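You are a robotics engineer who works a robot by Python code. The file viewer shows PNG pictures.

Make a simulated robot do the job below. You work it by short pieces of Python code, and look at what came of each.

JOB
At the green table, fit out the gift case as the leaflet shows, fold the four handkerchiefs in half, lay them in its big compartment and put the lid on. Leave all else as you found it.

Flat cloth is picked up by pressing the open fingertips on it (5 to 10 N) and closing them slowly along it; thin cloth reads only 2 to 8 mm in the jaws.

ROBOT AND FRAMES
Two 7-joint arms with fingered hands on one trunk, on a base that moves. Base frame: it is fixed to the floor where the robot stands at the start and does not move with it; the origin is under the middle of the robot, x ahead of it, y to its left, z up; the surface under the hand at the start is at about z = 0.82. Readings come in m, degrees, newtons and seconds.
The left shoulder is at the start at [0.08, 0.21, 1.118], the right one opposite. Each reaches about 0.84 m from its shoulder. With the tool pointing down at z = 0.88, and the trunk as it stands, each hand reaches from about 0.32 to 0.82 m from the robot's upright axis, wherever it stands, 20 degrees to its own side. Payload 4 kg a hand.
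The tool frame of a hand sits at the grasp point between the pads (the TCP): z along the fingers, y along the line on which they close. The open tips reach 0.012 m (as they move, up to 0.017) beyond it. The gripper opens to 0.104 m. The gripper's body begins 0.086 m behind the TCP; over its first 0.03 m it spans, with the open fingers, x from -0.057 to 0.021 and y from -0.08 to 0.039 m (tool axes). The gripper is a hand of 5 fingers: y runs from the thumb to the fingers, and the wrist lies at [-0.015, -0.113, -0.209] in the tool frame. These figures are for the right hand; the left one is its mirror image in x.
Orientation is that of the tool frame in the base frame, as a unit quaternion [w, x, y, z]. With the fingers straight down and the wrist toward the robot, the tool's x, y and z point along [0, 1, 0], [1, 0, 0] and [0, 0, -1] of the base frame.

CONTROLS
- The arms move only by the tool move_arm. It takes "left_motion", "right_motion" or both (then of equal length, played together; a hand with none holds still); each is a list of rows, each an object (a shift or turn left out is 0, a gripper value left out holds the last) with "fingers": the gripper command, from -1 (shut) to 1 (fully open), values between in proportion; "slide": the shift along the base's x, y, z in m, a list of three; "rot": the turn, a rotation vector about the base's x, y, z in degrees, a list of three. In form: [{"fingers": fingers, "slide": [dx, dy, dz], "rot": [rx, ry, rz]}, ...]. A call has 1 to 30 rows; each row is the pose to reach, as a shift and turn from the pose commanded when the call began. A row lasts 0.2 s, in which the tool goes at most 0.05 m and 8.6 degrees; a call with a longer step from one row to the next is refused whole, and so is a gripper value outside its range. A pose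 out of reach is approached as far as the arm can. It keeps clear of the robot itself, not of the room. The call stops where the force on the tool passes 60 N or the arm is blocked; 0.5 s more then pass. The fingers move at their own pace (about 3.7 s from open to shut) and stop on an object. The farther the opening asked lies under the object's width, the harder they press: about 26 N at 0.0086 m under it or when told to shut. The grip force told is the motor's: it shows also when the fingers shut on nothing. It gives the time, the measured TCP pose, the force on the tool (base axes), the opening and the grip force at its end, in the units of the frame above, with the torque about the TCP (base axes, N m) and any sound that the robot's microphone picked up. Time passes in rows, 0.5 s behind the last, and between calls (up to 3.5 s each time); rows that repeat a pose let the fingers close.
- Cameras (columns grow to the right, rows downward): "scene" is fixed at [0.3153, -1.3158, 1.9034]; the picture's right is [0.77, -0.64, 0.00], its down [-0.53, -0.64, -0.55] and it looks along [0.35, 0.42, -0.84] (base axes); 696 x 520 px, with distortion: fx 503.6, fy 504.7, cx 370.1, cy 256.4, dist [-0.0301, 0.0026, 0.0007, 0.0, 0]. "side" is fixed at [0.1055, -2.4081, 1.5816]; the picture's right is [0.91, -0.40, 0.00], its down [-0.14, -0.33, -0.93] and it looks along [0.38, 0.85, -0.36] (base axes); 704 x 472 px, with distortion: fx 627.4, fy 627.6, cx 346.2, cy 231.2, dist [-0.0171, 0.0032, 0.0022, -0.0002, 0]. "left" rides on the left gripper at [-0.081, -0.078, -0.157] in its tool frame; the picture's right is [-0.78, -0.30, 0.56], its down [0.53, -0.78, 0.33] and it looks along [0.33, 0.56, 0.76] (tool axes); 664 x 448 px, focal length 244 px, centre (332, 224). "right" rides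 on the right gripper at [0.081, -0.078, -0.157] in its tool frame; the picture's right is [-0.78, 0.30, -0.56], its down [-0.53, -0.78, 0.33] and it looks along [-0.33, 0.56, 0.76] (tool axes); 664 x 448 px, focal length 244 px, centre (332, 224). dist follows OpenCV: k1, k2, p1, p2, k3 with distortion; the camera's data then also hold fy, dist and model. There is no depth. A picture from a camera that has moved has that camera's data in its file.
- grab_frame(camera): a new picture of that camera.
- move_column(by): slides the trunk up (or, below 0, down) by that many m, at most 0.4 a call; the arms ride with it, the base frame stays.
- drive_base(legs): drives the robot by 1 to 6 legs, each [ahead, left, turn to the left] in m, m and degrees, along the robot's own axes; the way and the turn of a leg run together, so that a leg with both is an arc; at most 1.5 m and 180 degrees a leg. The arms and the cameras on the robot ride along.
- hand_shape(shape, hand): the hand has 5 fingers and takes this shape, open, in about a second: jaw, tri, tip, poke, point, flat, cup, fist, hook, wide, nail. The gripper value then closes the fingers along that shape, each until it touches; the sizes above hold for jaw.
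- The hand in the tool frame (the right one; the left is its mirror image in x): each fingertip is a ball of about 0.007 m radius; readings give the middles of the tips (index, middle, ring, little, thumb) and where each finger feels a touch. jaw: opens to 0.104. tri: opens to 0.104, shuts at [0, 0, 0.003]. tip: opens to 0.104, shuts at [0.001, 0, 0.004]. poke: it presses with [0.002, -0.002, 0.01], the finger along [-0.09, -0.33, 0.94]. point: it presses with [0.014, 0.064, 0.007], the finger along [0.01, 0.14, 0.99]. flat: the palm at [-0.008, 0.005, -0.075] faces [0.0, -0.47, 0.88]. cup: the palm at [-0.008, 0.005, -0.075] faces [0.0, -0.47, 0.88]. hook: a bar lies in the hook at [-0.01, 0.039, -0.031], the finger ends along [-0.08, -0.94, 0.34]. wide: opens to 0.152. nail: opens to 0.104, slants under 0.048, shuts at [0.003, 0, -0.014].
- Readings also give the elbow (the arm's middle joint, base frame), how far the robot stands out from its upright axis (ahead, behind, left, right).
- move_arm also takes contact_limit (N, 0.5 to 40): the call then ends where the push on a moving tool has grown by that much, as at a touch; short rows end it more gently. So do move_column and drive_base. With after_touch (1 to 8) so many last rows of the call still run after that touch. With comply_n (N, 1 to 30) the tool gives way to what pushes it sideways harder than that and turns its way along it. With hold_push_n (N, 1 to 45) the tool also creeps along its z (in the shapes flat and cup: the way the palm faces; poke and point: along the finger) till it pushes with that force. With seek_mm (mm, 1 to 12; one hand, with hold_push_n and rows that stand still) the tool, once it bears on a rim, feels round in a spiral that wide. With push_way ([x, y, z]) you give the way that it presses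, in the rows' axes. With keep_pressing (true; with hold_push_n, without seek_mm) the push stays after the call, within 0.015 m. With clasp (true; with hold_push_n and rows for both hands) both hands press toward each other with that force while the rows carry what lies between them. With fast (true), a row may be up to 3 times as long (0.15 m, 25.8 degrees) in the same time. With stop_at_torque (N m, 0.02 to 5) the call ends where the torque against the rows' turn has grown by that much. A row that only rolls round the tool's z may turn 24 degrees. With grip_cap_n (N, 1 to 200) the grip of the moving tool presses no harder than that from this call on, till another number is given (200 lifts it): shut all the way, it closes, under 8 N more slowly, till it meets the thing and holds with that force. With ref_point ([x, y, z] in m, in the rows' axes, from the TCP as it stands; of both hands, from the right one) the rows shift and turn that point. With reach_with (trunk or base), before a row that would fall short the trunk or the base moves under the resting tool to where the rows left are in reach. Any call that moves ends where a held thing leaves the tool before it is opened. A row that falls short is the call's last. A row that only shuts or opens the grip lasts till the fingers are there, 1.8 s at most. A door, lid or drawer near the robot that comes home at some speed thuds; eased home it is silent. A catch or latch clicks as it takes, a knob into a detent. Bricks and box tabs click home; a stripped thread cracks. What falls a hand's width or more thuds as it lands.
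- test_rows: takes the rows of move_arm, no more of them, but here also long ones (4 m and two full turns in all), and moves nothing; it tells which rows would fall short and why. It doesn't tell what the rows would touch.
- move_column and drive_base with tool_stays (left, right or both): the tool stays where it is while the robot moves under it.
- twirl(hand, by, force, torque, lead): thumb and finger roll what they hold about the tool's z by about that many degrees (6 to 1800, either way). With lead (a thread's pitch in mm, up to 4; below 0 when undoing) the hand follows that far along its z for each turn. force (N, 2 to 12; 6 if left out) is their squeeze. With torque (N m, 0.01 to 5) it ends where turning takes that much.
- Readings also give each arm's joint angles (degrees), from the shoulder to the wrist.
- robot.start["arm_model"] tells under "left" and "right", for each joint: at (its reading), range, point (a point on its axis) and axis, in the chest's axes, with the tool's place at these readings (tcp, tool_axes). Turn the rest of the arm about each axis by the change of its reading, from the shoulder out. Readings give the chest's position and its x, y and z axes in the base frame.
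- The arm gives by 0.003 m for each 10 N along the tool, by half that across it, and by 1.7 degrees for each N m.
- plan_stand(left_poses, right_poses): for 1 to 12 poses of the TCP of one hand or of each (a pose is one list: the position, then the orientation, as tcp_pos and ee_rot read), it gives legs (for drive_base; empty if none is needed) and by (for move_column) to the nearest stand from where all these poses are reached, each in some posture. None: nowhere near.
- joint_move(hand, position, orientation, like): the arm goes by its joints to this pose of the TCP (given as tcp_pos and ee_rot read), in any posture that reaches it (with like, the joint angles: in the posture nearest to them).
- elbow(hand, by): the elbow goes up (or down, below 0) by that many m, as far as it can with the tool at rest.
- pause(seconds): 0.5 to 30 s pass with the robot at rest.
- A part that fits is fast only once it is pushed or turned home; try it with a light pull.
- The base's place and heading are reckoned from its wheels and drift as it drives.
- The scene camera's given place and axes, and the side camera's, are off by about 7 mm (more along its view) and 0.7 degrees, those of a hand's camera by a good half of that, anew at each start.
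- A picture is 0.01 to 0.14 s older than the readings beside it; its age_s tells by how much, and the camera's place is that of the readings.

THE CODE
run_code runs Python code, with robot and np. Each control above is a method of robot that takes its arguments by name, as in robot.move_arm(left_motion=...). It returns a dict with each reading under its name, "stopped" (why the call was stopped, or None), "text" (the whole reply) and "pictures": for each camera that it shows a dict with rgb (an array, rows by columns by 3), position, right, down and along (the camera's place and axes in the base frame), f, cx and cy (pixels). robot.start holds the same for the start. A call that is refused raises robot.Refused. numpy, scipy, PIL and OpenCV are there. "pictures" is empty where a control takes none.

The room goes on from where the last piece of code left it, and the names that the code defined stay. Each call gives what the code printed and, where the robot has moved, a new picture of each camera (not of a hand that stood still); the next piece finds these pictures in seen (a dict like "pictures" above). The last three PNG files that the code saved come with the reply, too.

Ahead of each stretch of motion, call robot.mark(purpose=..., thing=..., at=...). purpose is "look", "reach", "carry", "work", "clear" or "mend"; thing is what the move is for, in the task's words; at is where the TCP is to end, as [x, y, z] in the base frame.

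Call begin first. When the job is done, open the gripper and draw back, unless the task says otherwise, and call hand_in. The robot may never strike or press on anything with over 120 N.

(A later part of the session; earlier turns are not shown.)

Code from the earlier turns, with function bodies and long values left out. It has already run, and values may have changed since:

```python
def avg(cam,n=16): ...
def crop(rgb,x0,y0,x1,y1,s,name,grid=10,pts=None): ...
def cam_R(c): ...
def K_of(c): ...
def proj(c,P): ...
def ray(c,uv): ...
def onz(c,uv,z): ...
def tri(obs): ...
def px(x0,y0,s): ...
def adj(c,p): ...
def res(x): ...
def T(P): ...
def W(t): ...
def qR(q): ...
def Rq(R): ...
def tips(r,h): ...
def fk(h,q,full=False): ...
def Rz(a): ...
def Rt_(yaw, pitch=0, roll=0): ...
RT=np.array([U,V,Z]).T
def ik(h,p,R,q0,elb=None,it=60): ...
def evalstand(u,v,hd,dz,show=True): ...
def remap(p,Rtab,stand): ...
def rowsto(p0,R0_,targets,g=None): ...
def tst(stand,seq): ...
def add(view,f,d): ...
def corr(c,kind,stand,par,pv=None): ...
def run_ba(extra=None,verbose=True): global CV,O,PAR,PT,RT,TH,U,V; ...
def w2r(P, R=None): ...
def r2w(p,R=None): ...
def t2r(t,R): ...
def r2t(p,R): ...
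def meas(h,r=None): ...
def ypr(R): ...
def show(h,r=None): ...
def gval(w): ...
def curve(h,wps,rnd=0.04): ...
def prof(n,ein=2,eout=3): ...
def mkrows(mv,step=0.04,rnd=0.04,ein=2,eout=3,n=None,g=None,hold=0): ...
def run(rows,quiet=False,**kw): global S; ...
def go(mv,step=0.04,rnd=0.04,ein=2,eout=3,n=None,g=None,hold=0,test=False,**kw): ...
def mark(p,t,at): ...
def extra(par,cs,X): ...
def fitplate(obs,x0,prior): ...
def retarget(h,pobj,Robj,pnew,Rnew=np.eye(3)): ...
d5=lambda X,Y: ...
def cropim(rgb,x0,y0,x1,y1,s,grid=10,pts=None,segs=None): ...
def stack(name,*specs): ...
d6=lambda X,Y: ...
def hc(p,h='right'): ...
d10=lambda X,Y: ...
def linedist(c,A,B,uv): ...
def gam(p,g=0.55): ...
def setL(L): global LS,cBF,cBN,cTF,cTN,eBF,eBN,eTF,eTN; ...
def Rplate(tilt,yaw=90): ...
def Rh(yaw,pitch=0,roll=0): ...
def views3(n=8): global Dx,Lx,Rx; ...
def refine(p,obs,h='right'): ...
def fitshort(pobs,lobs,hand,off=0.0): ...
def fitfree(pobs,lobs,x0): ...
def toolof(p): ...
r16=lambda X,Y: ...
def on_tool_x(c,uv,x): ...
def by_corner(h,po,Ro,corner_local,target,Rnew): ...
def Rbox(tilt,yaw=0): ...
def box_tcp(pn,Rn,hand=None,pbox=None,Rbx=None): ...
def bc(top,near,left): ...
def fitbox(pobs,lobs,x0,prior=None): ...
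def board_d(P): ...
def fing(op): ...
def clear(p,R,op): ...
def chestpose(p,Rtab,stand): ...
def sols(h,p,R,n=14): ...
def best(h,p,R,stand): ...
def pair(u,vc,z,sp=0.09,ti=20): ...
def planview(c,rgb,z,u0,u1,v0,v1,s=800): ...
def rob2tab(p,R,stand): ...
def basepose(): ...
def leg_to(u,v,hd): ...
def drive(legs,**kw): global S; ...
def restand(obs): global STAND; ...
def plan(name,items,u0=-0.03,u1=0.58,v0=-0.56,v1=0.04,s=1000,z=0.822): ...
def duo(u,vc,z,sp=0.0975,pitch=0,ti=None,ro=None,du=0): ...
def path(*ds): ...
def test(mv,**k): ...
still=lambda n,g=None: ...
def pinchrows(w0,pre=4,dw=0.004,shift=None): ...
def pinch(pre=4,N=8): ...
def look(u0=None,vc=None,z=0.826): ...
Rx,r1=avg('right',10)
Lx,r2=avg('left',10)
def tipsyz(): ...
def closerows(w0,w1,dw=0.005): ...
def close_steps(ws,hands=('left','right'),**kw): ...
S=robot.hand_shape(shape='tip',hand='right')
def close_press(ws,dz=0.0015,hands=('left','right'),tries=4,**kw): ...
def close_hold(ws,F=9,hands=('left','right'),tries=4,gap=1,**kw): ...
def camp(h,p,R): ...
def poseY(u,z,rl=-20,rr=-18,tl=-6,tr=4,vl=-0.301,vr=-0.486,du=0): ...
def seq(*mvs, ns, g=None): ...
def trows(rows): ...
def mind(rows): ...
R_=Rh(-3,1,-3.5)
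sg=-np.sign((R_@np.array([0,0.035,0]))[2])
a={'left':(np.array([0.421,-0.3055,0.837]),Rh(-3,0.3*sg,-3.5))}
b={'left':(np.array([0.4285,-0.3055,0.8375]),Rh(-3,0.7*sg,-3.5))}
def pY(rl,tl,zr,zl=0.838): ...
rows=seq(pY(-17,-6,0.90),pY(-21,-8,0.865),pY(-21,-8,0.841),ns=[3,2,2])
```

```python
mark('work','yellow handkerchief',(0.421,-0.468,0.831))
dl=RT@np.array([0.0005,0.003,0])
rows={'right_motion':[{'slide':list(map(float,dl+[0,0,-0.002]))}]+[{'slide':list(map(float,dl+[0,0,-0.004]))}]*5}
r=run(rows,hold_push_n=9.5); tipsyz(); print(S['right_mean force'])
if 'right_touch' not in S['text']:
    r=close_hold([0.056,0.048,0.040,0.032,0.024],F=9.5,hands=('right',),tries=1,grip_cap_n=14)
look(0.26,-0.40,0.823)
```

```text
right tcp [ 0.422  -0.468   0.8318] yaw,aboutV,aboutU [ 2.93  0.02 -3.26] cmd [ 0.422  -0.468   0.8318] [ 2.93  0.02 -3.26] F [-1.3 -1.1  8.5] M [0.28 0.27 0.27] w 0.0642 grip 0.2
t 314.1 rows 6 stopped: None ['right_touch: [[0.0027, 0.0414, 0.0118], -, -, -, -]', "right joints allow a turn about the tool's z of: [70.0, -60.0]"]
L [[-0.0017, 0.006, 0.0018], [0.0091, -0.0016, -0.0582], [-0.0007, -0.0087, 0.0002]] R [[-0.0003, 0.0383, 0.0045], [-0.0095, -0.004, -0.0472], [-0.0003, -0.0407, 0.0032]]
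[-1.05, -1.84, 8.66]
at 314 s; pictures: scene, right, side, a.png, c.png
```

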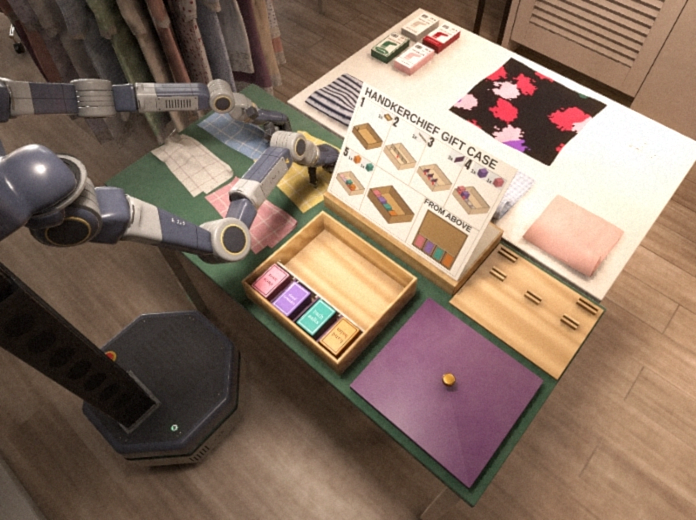

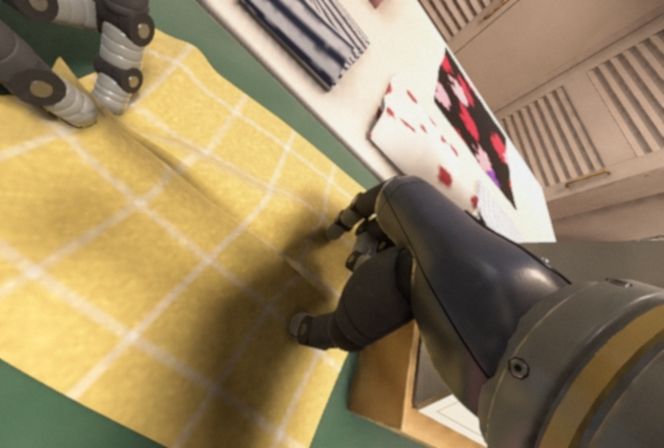

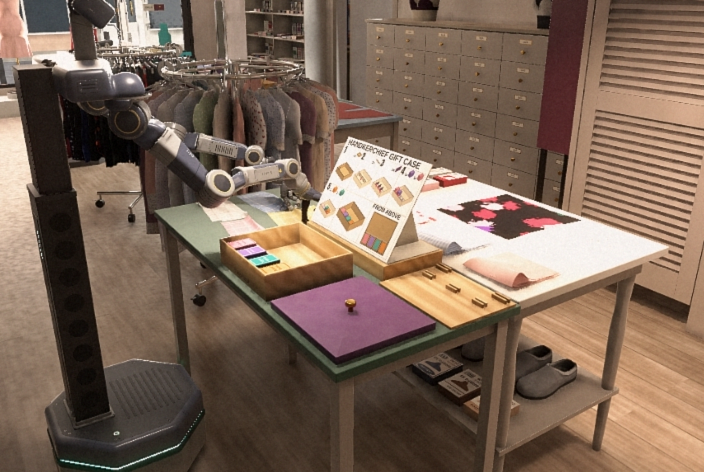

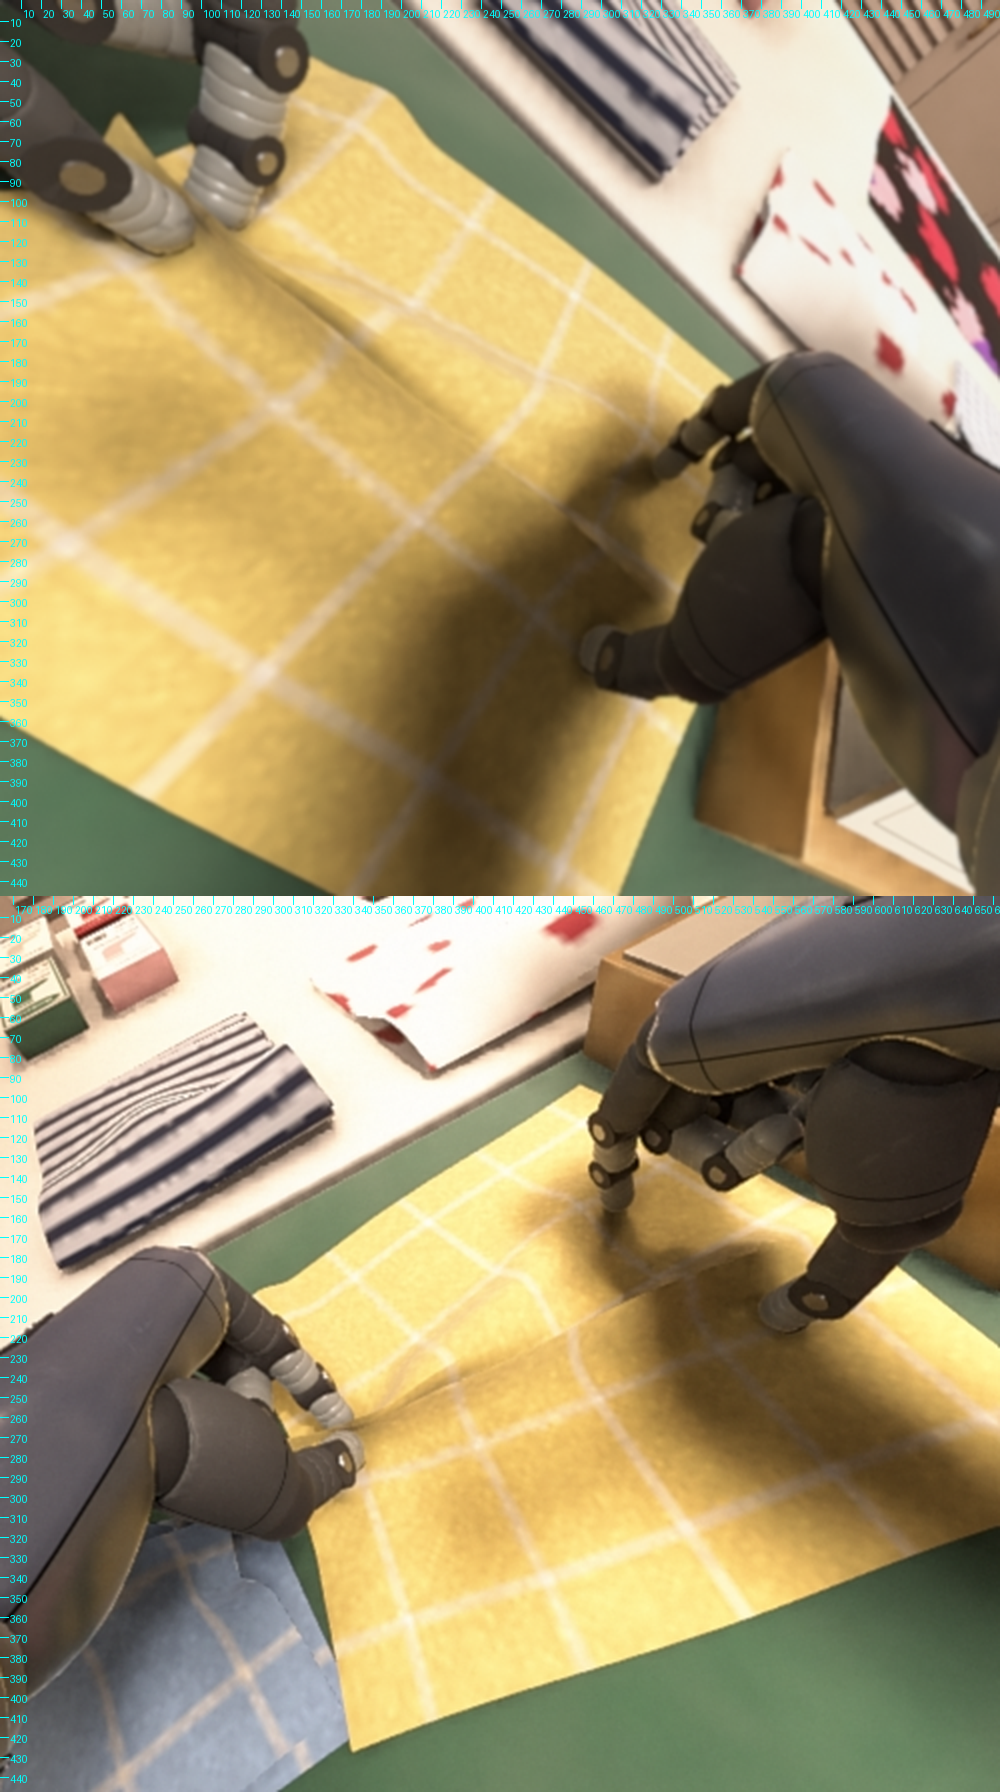

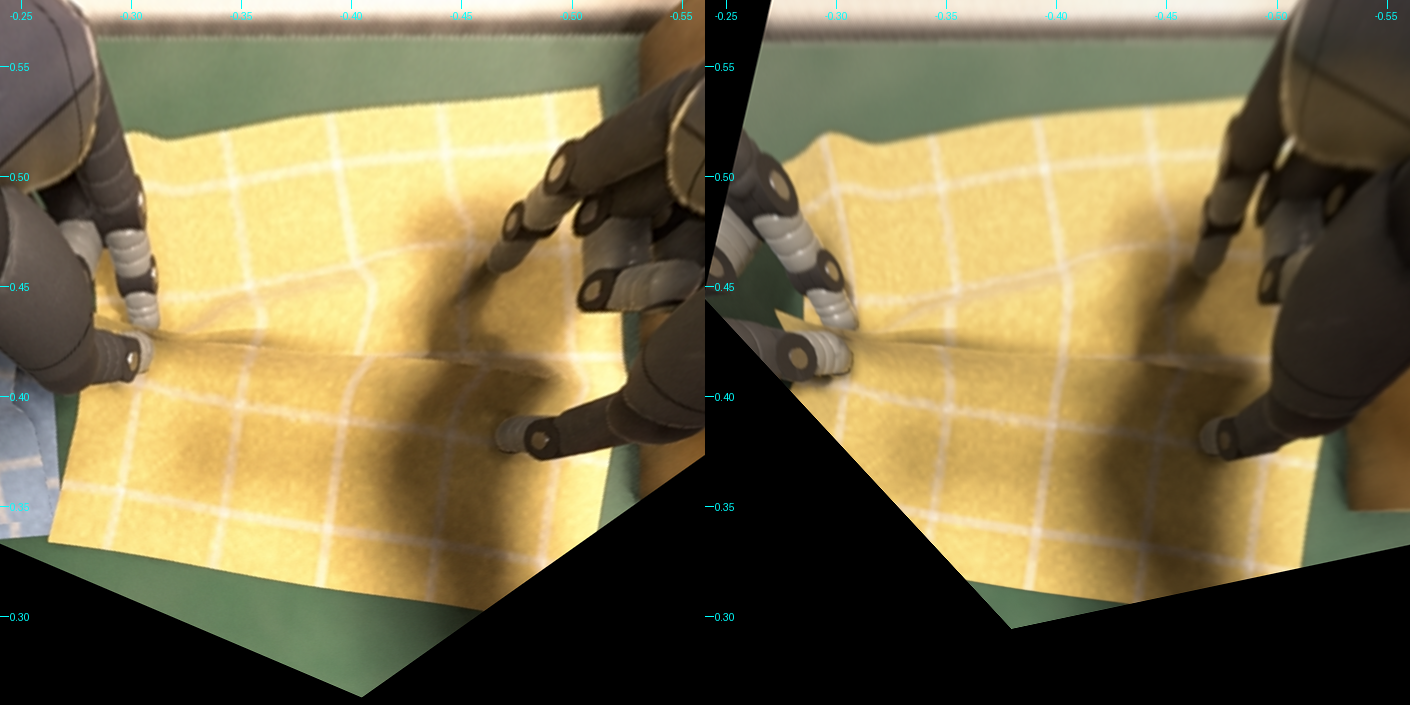

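```python
r=close_hold([0.056,0.048,0.040],F=9.5,hands=('right',),tries=1,grip_cap_n=14)
look(0.26,-0.40,0.823)
```

```text
right tcp [ 0.4217 -0.4673  0.8308] yaw,aboutV,aboutU [ 3.02  0.09 -3.17] cmd [ 0.4217 -0.4673  0.8308] [ 3.02  0.09 -3.17] F [-1.4 -1.7  6.6] M [0.38 0.15 0.32] w 0.0264 grip 1.9
t 315.4 rows 3 stopped: None ['right_touch: [[0.0037, 0.0145, 0.0114], -, -, -, [0.0039, -0.0195, 0.0114]]', "right joints allow a turn about the tool's z of: [70.0, -60.0]"]
L [[-0.0017, 0.006, 0.0018], [0.0091, -0.0016, -0.0582], [-0.0007, -0.0087, 0.0002]] R [[0.0011, 0.0139, 0.0021], [-0.0096, -0.0031, -0.0549], [-0.0005, -0.0161, 0.001]]
at 315 s; pictures: scene, right, side, a.png, c.png
```

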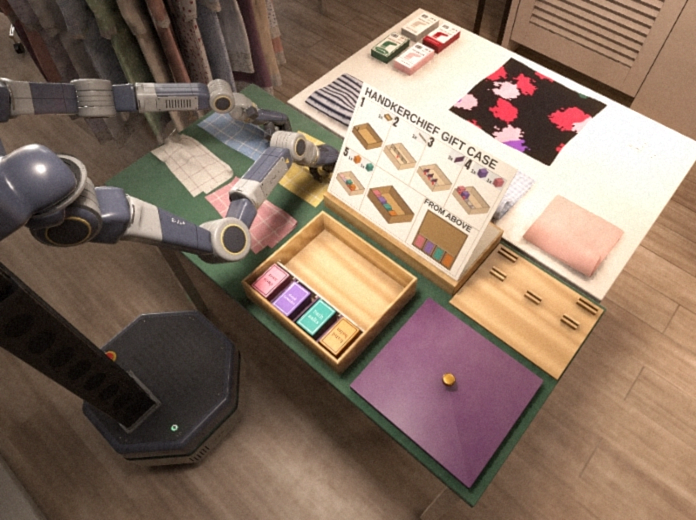

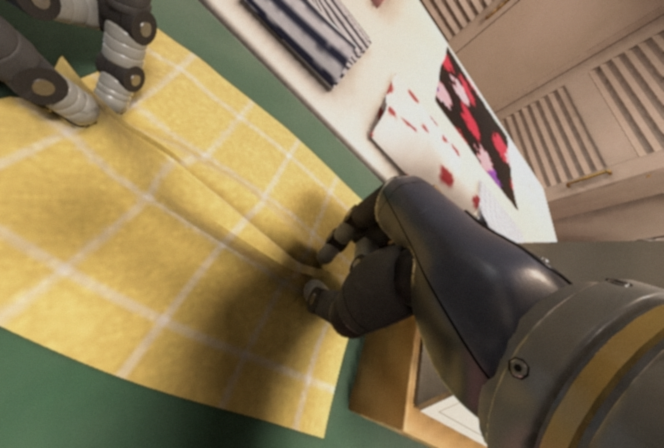

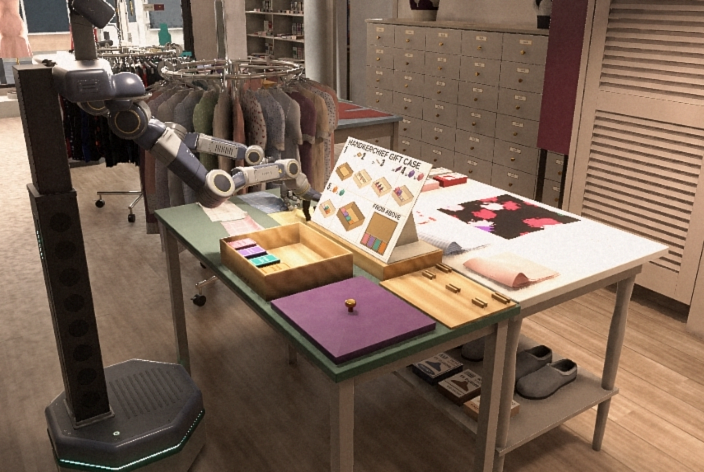

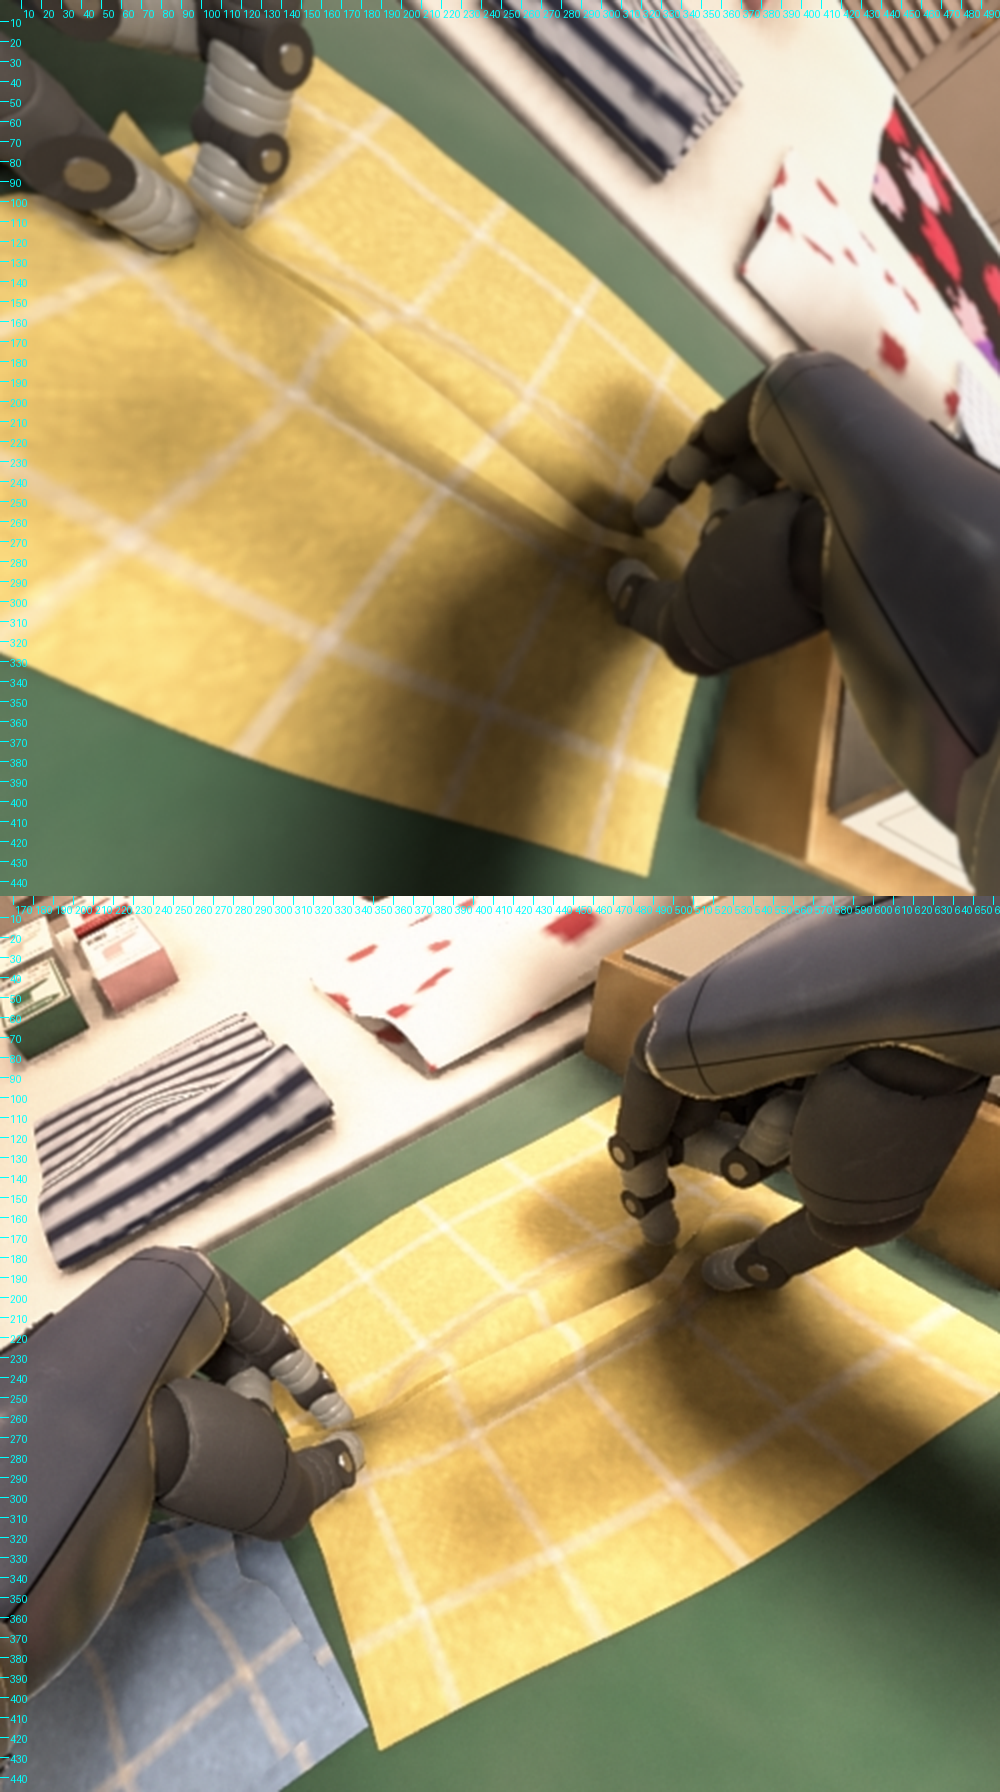

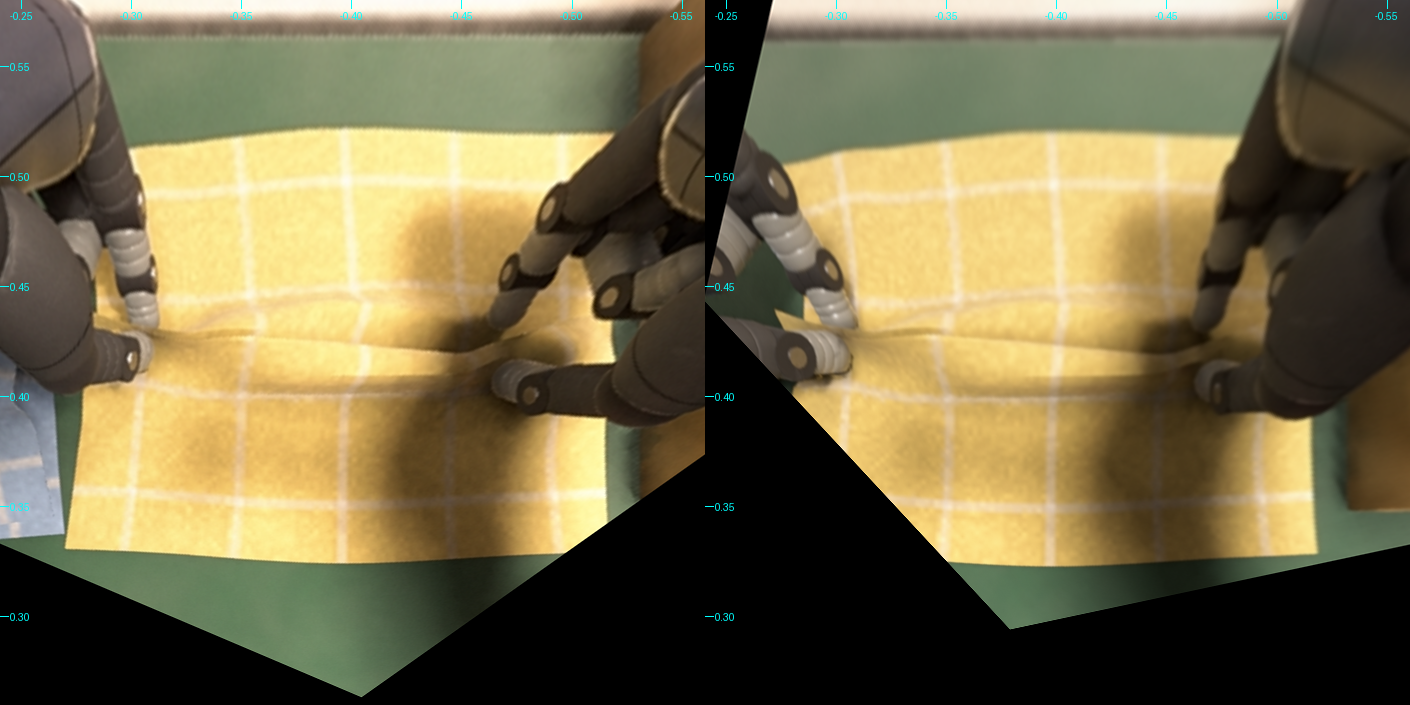

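```python
r=close_hold([0.018,0.008,0,0],F=8.5,hands=('right',),tries=2,grip_cap_n=14)
look(0.26,-0.40,0.823)
```

```text
right tcp [ 0.4214 -0.4672  0.8311] yaw,aboutV,aboutU [ 3.02  0.   -3.1 ] cmd [ 0.4214 -0.4672  0.8311] [ 3.02  0.   -3.1 ] F [-4.9 -1.3 11.4] M [0.28 0.11 0.2 ] w 0.0089 grip 13.9
t 316.9 rows 4 stopped: None ["right joints allow a turn about the tool's z of: [70.0, -60.0]"]
L [[-0.0017, 0.006, 0.0018], [0.0091, -0.0016, -0.0582], [-0.0007, -0.0087, 0.0002]] R [[0.0019, 0.004, 0.0022], [-0.0081, -0.0024, -0.0574], [0.0001, -0.0093, 0.0013]]
at 317 s; pictures: scene, right, side, a.png, c.png
```

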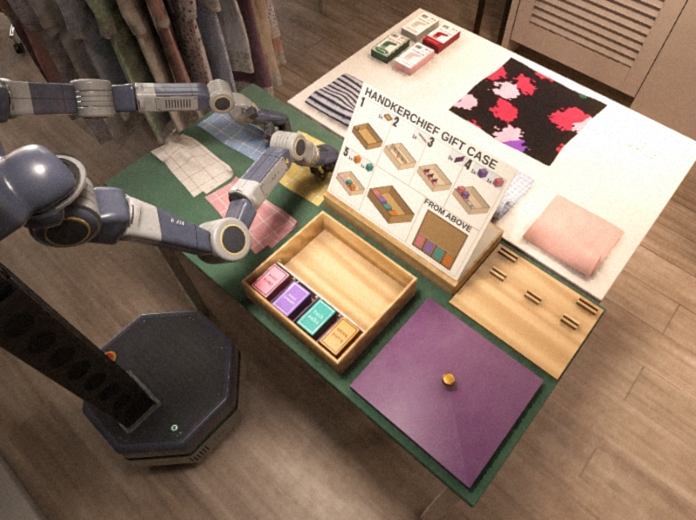

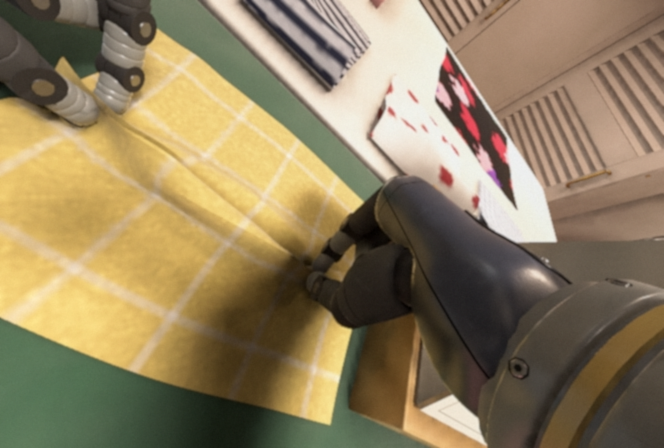

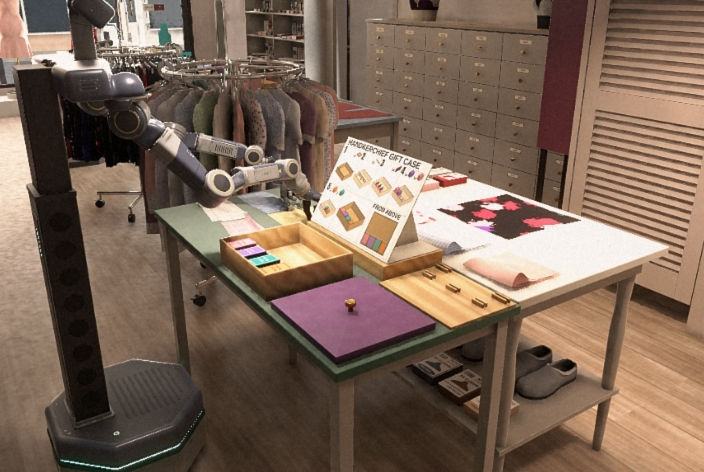

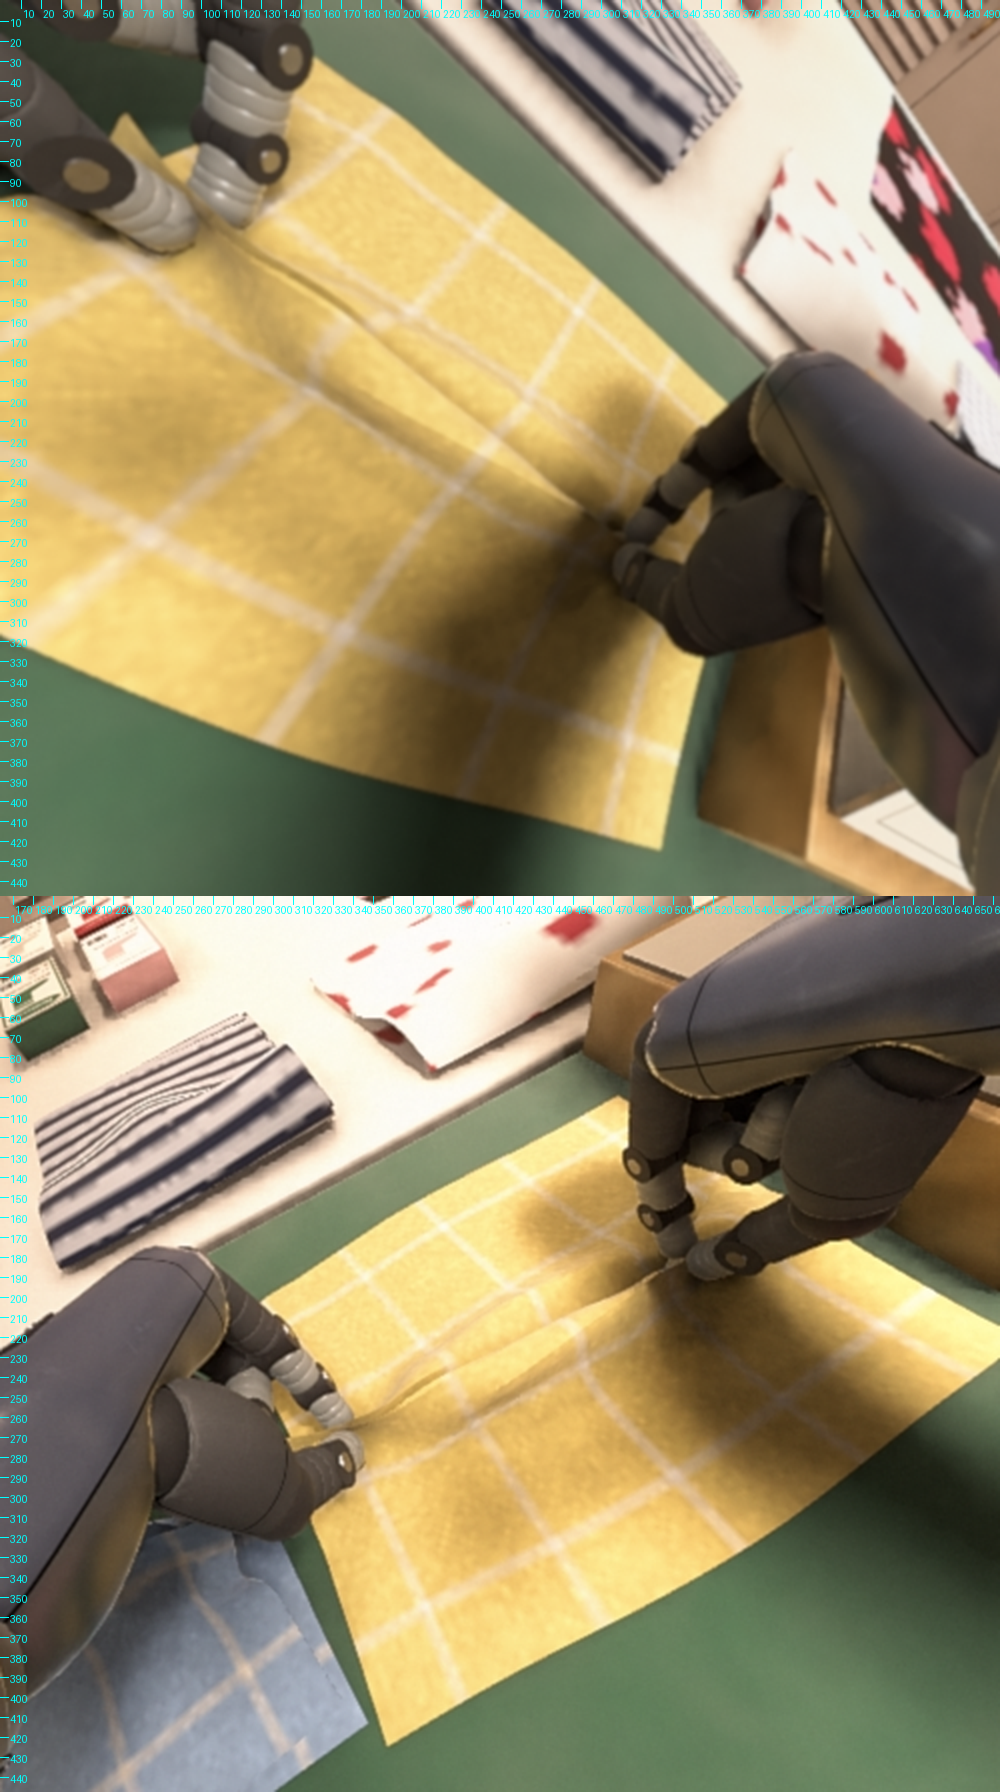

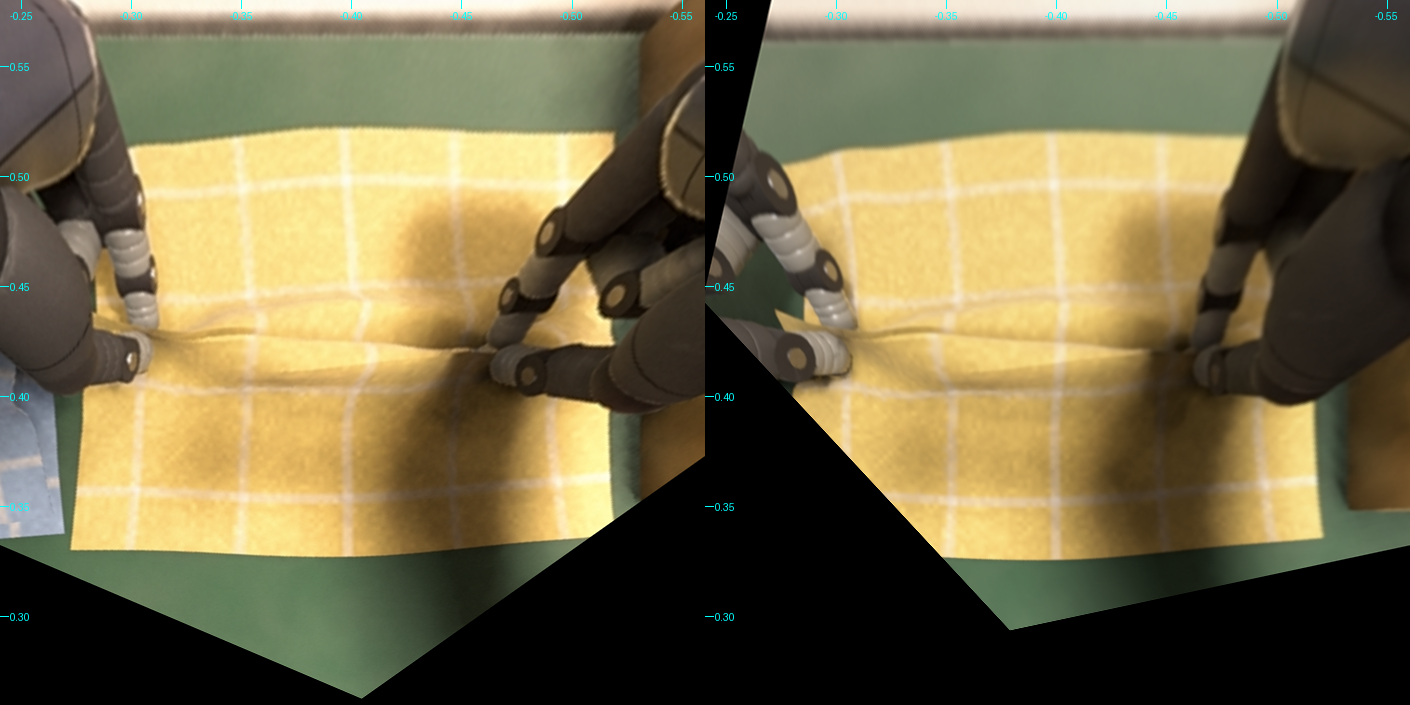

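```python
def pose2(u,vl,z,sp,rl,rr,tl=-3,tr=3,pitch=0,du=0,dz=0):
    return {'left':(np.array([u+du,vl,z+dz]),Rh(tl,pitch,rl)),'right':(np.array([u-du,vl-sp,z-dz]),Rh(tr,pitch,rr))}
mark('work','yellow handkerchief',(0.33,-0.385,0.985))
rows=seq(pose2(0.423,-0.303,0.845,0.165,-21,-3,-8,du=0.002),pose2(0.418,-0.301,0.885,0.166,-21,-3,-8,du=0.002),pose2(0.385,-0.300,0.955,0.166,-18,0,-7),pose2(0.340,-0.302,0.985,0.166,-13,5,-6,4),pose2(0.33,-0.303,0.99,0.166,-12,6,-6,4),ns=[2,2,4,3,2])
print(mind(rows))
if trows(rows): run(rows)
look()
```

```text
[0.076 0.076 0.076 0.077 0.076 0.074 0.073 0.073 0.071 0.07  0.07  0.07  0.07 ]
['every row is in reach']
left tcp [ 0.4208 -0.3003  0.868 ] yaw,aboutV,aboutU [ -7.92   0.38 -20.85] cmd [ 0.4208 -0.3003  0.868 ] [ -7.92   0.38 -20.85] F [ 0.6 -0.6  0.3] M [0.11 0.24 0.18] w 0.0115 grip 14.4
right tcp [ 0.4174 -0.4688  0.8666] yaw,aboutV,aboutU [ 2.93  0.02 -3.26] cmd [ 0.4174 -0.4688  0.8666] [ 2.93  0.02 -3.26] F [ 1.  -0.3 -0.9] M [0.13 0.18 0.17] w 0.0 grip 5.9
t 318.0 rows 13 stopped: stopped in row 4 (right hand): the held thing left the tool; the commanded pose is now the measured one ["left joints allow a turn about the tool's z of: [40.0, -60.0]", "right joints allow a turn about the tool's z of: [80.0, -70.0]", 'stopped in row 4 (right hand): the held thing left the tool; the commanded pose is now the measured one']
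at 326 s; pictures: scene, right, left, side, a.png
```

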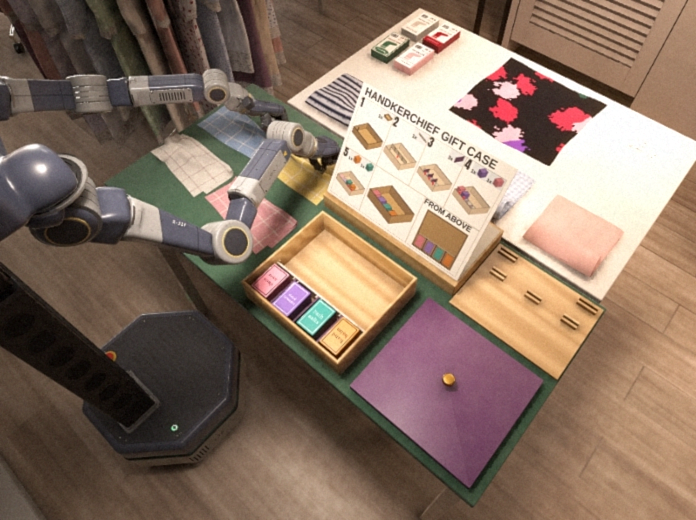

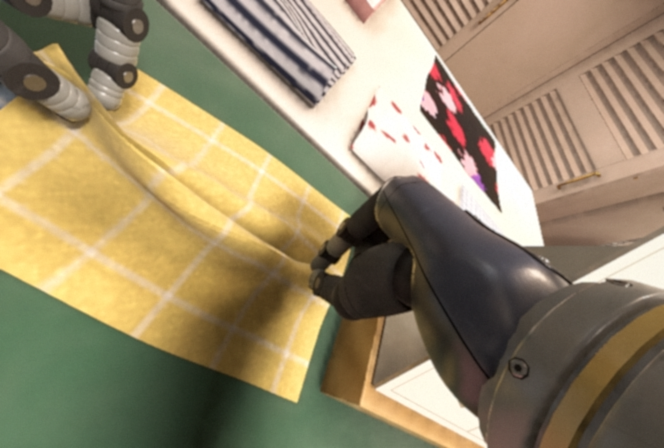

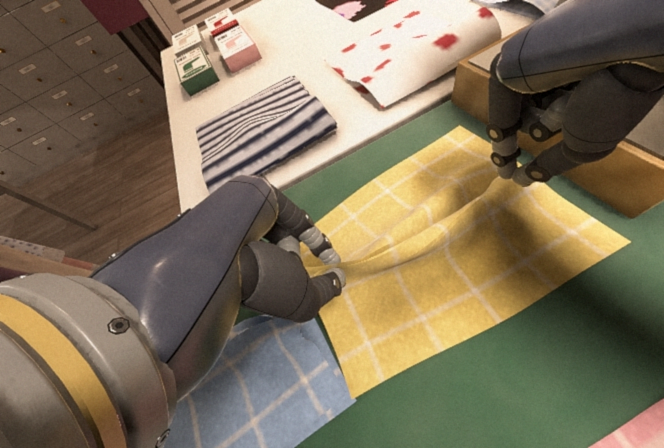

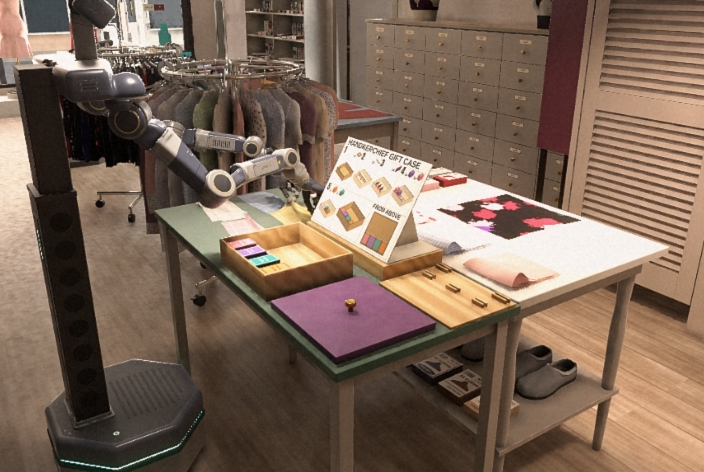

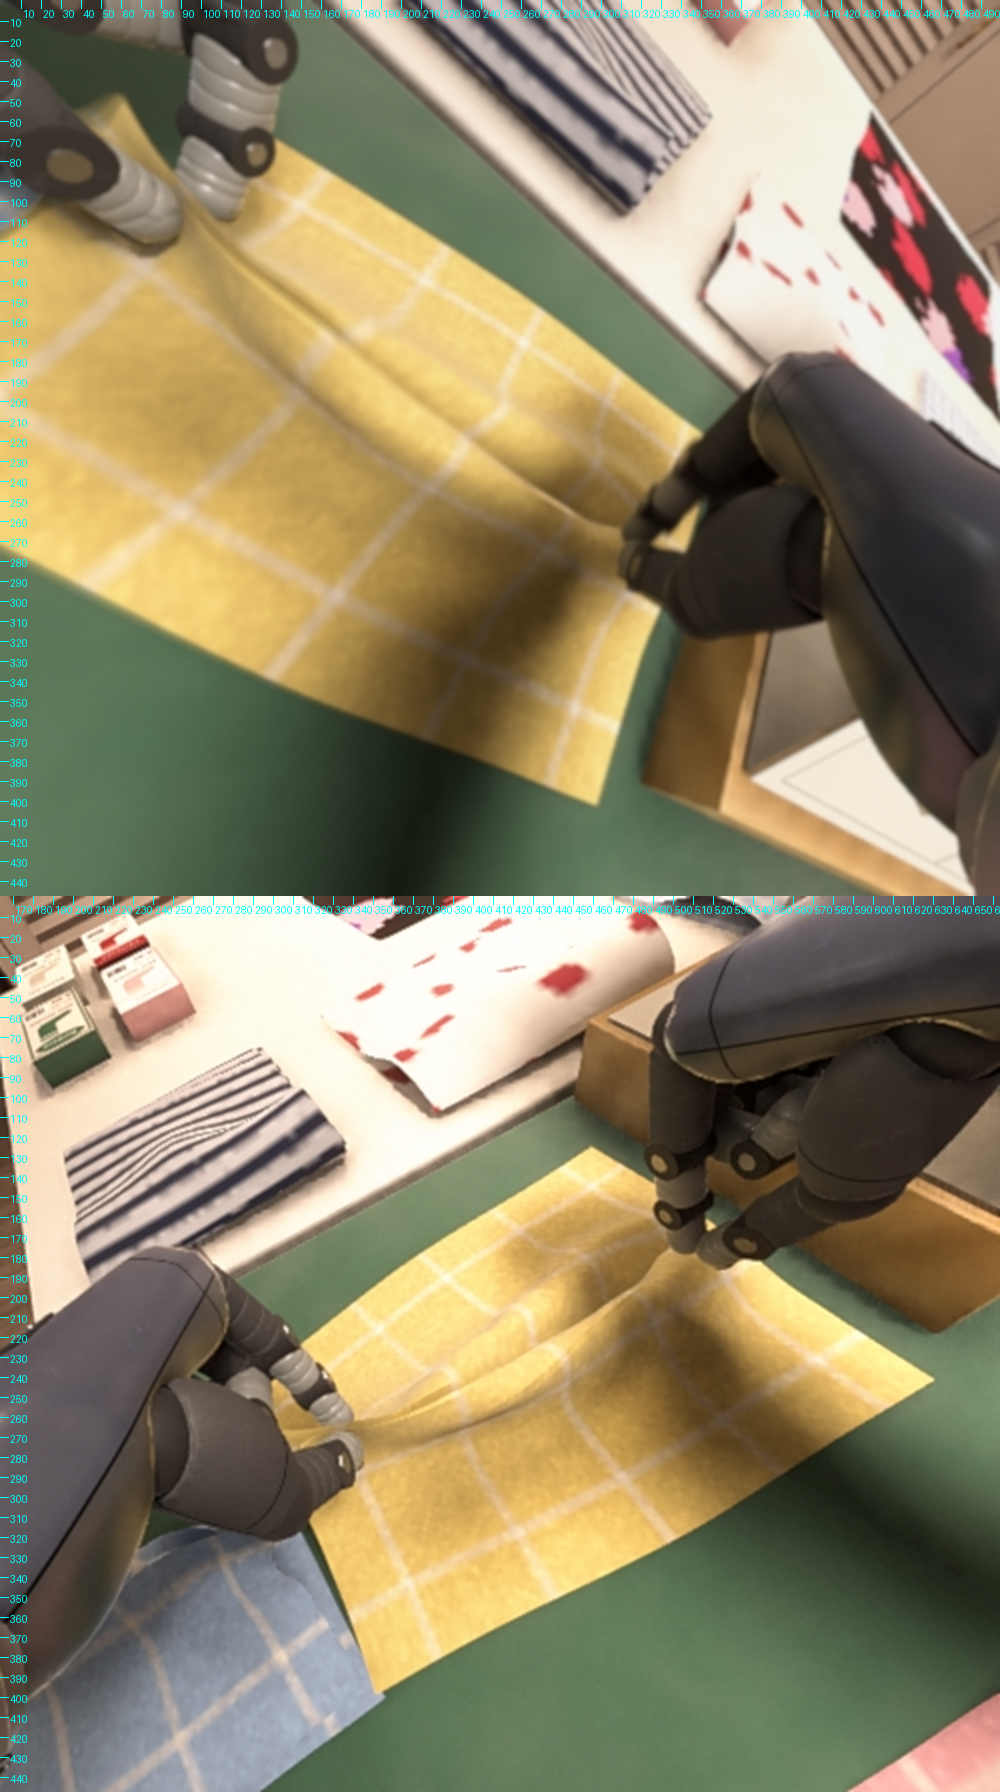

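```python
plan('c.png',[(hc(Lx,'left'),Lx),(hc(Rx),Rx)],u0=0.30,u1=0.56,v0=-0.56,v1=-0.30,s=3000,z=0.826)
stack('b.png',(Lx,400,110,650,320,4),(Rx,150,130,400,380,4))
```

```text
at 326 s; pictures: c.png, b.png
```

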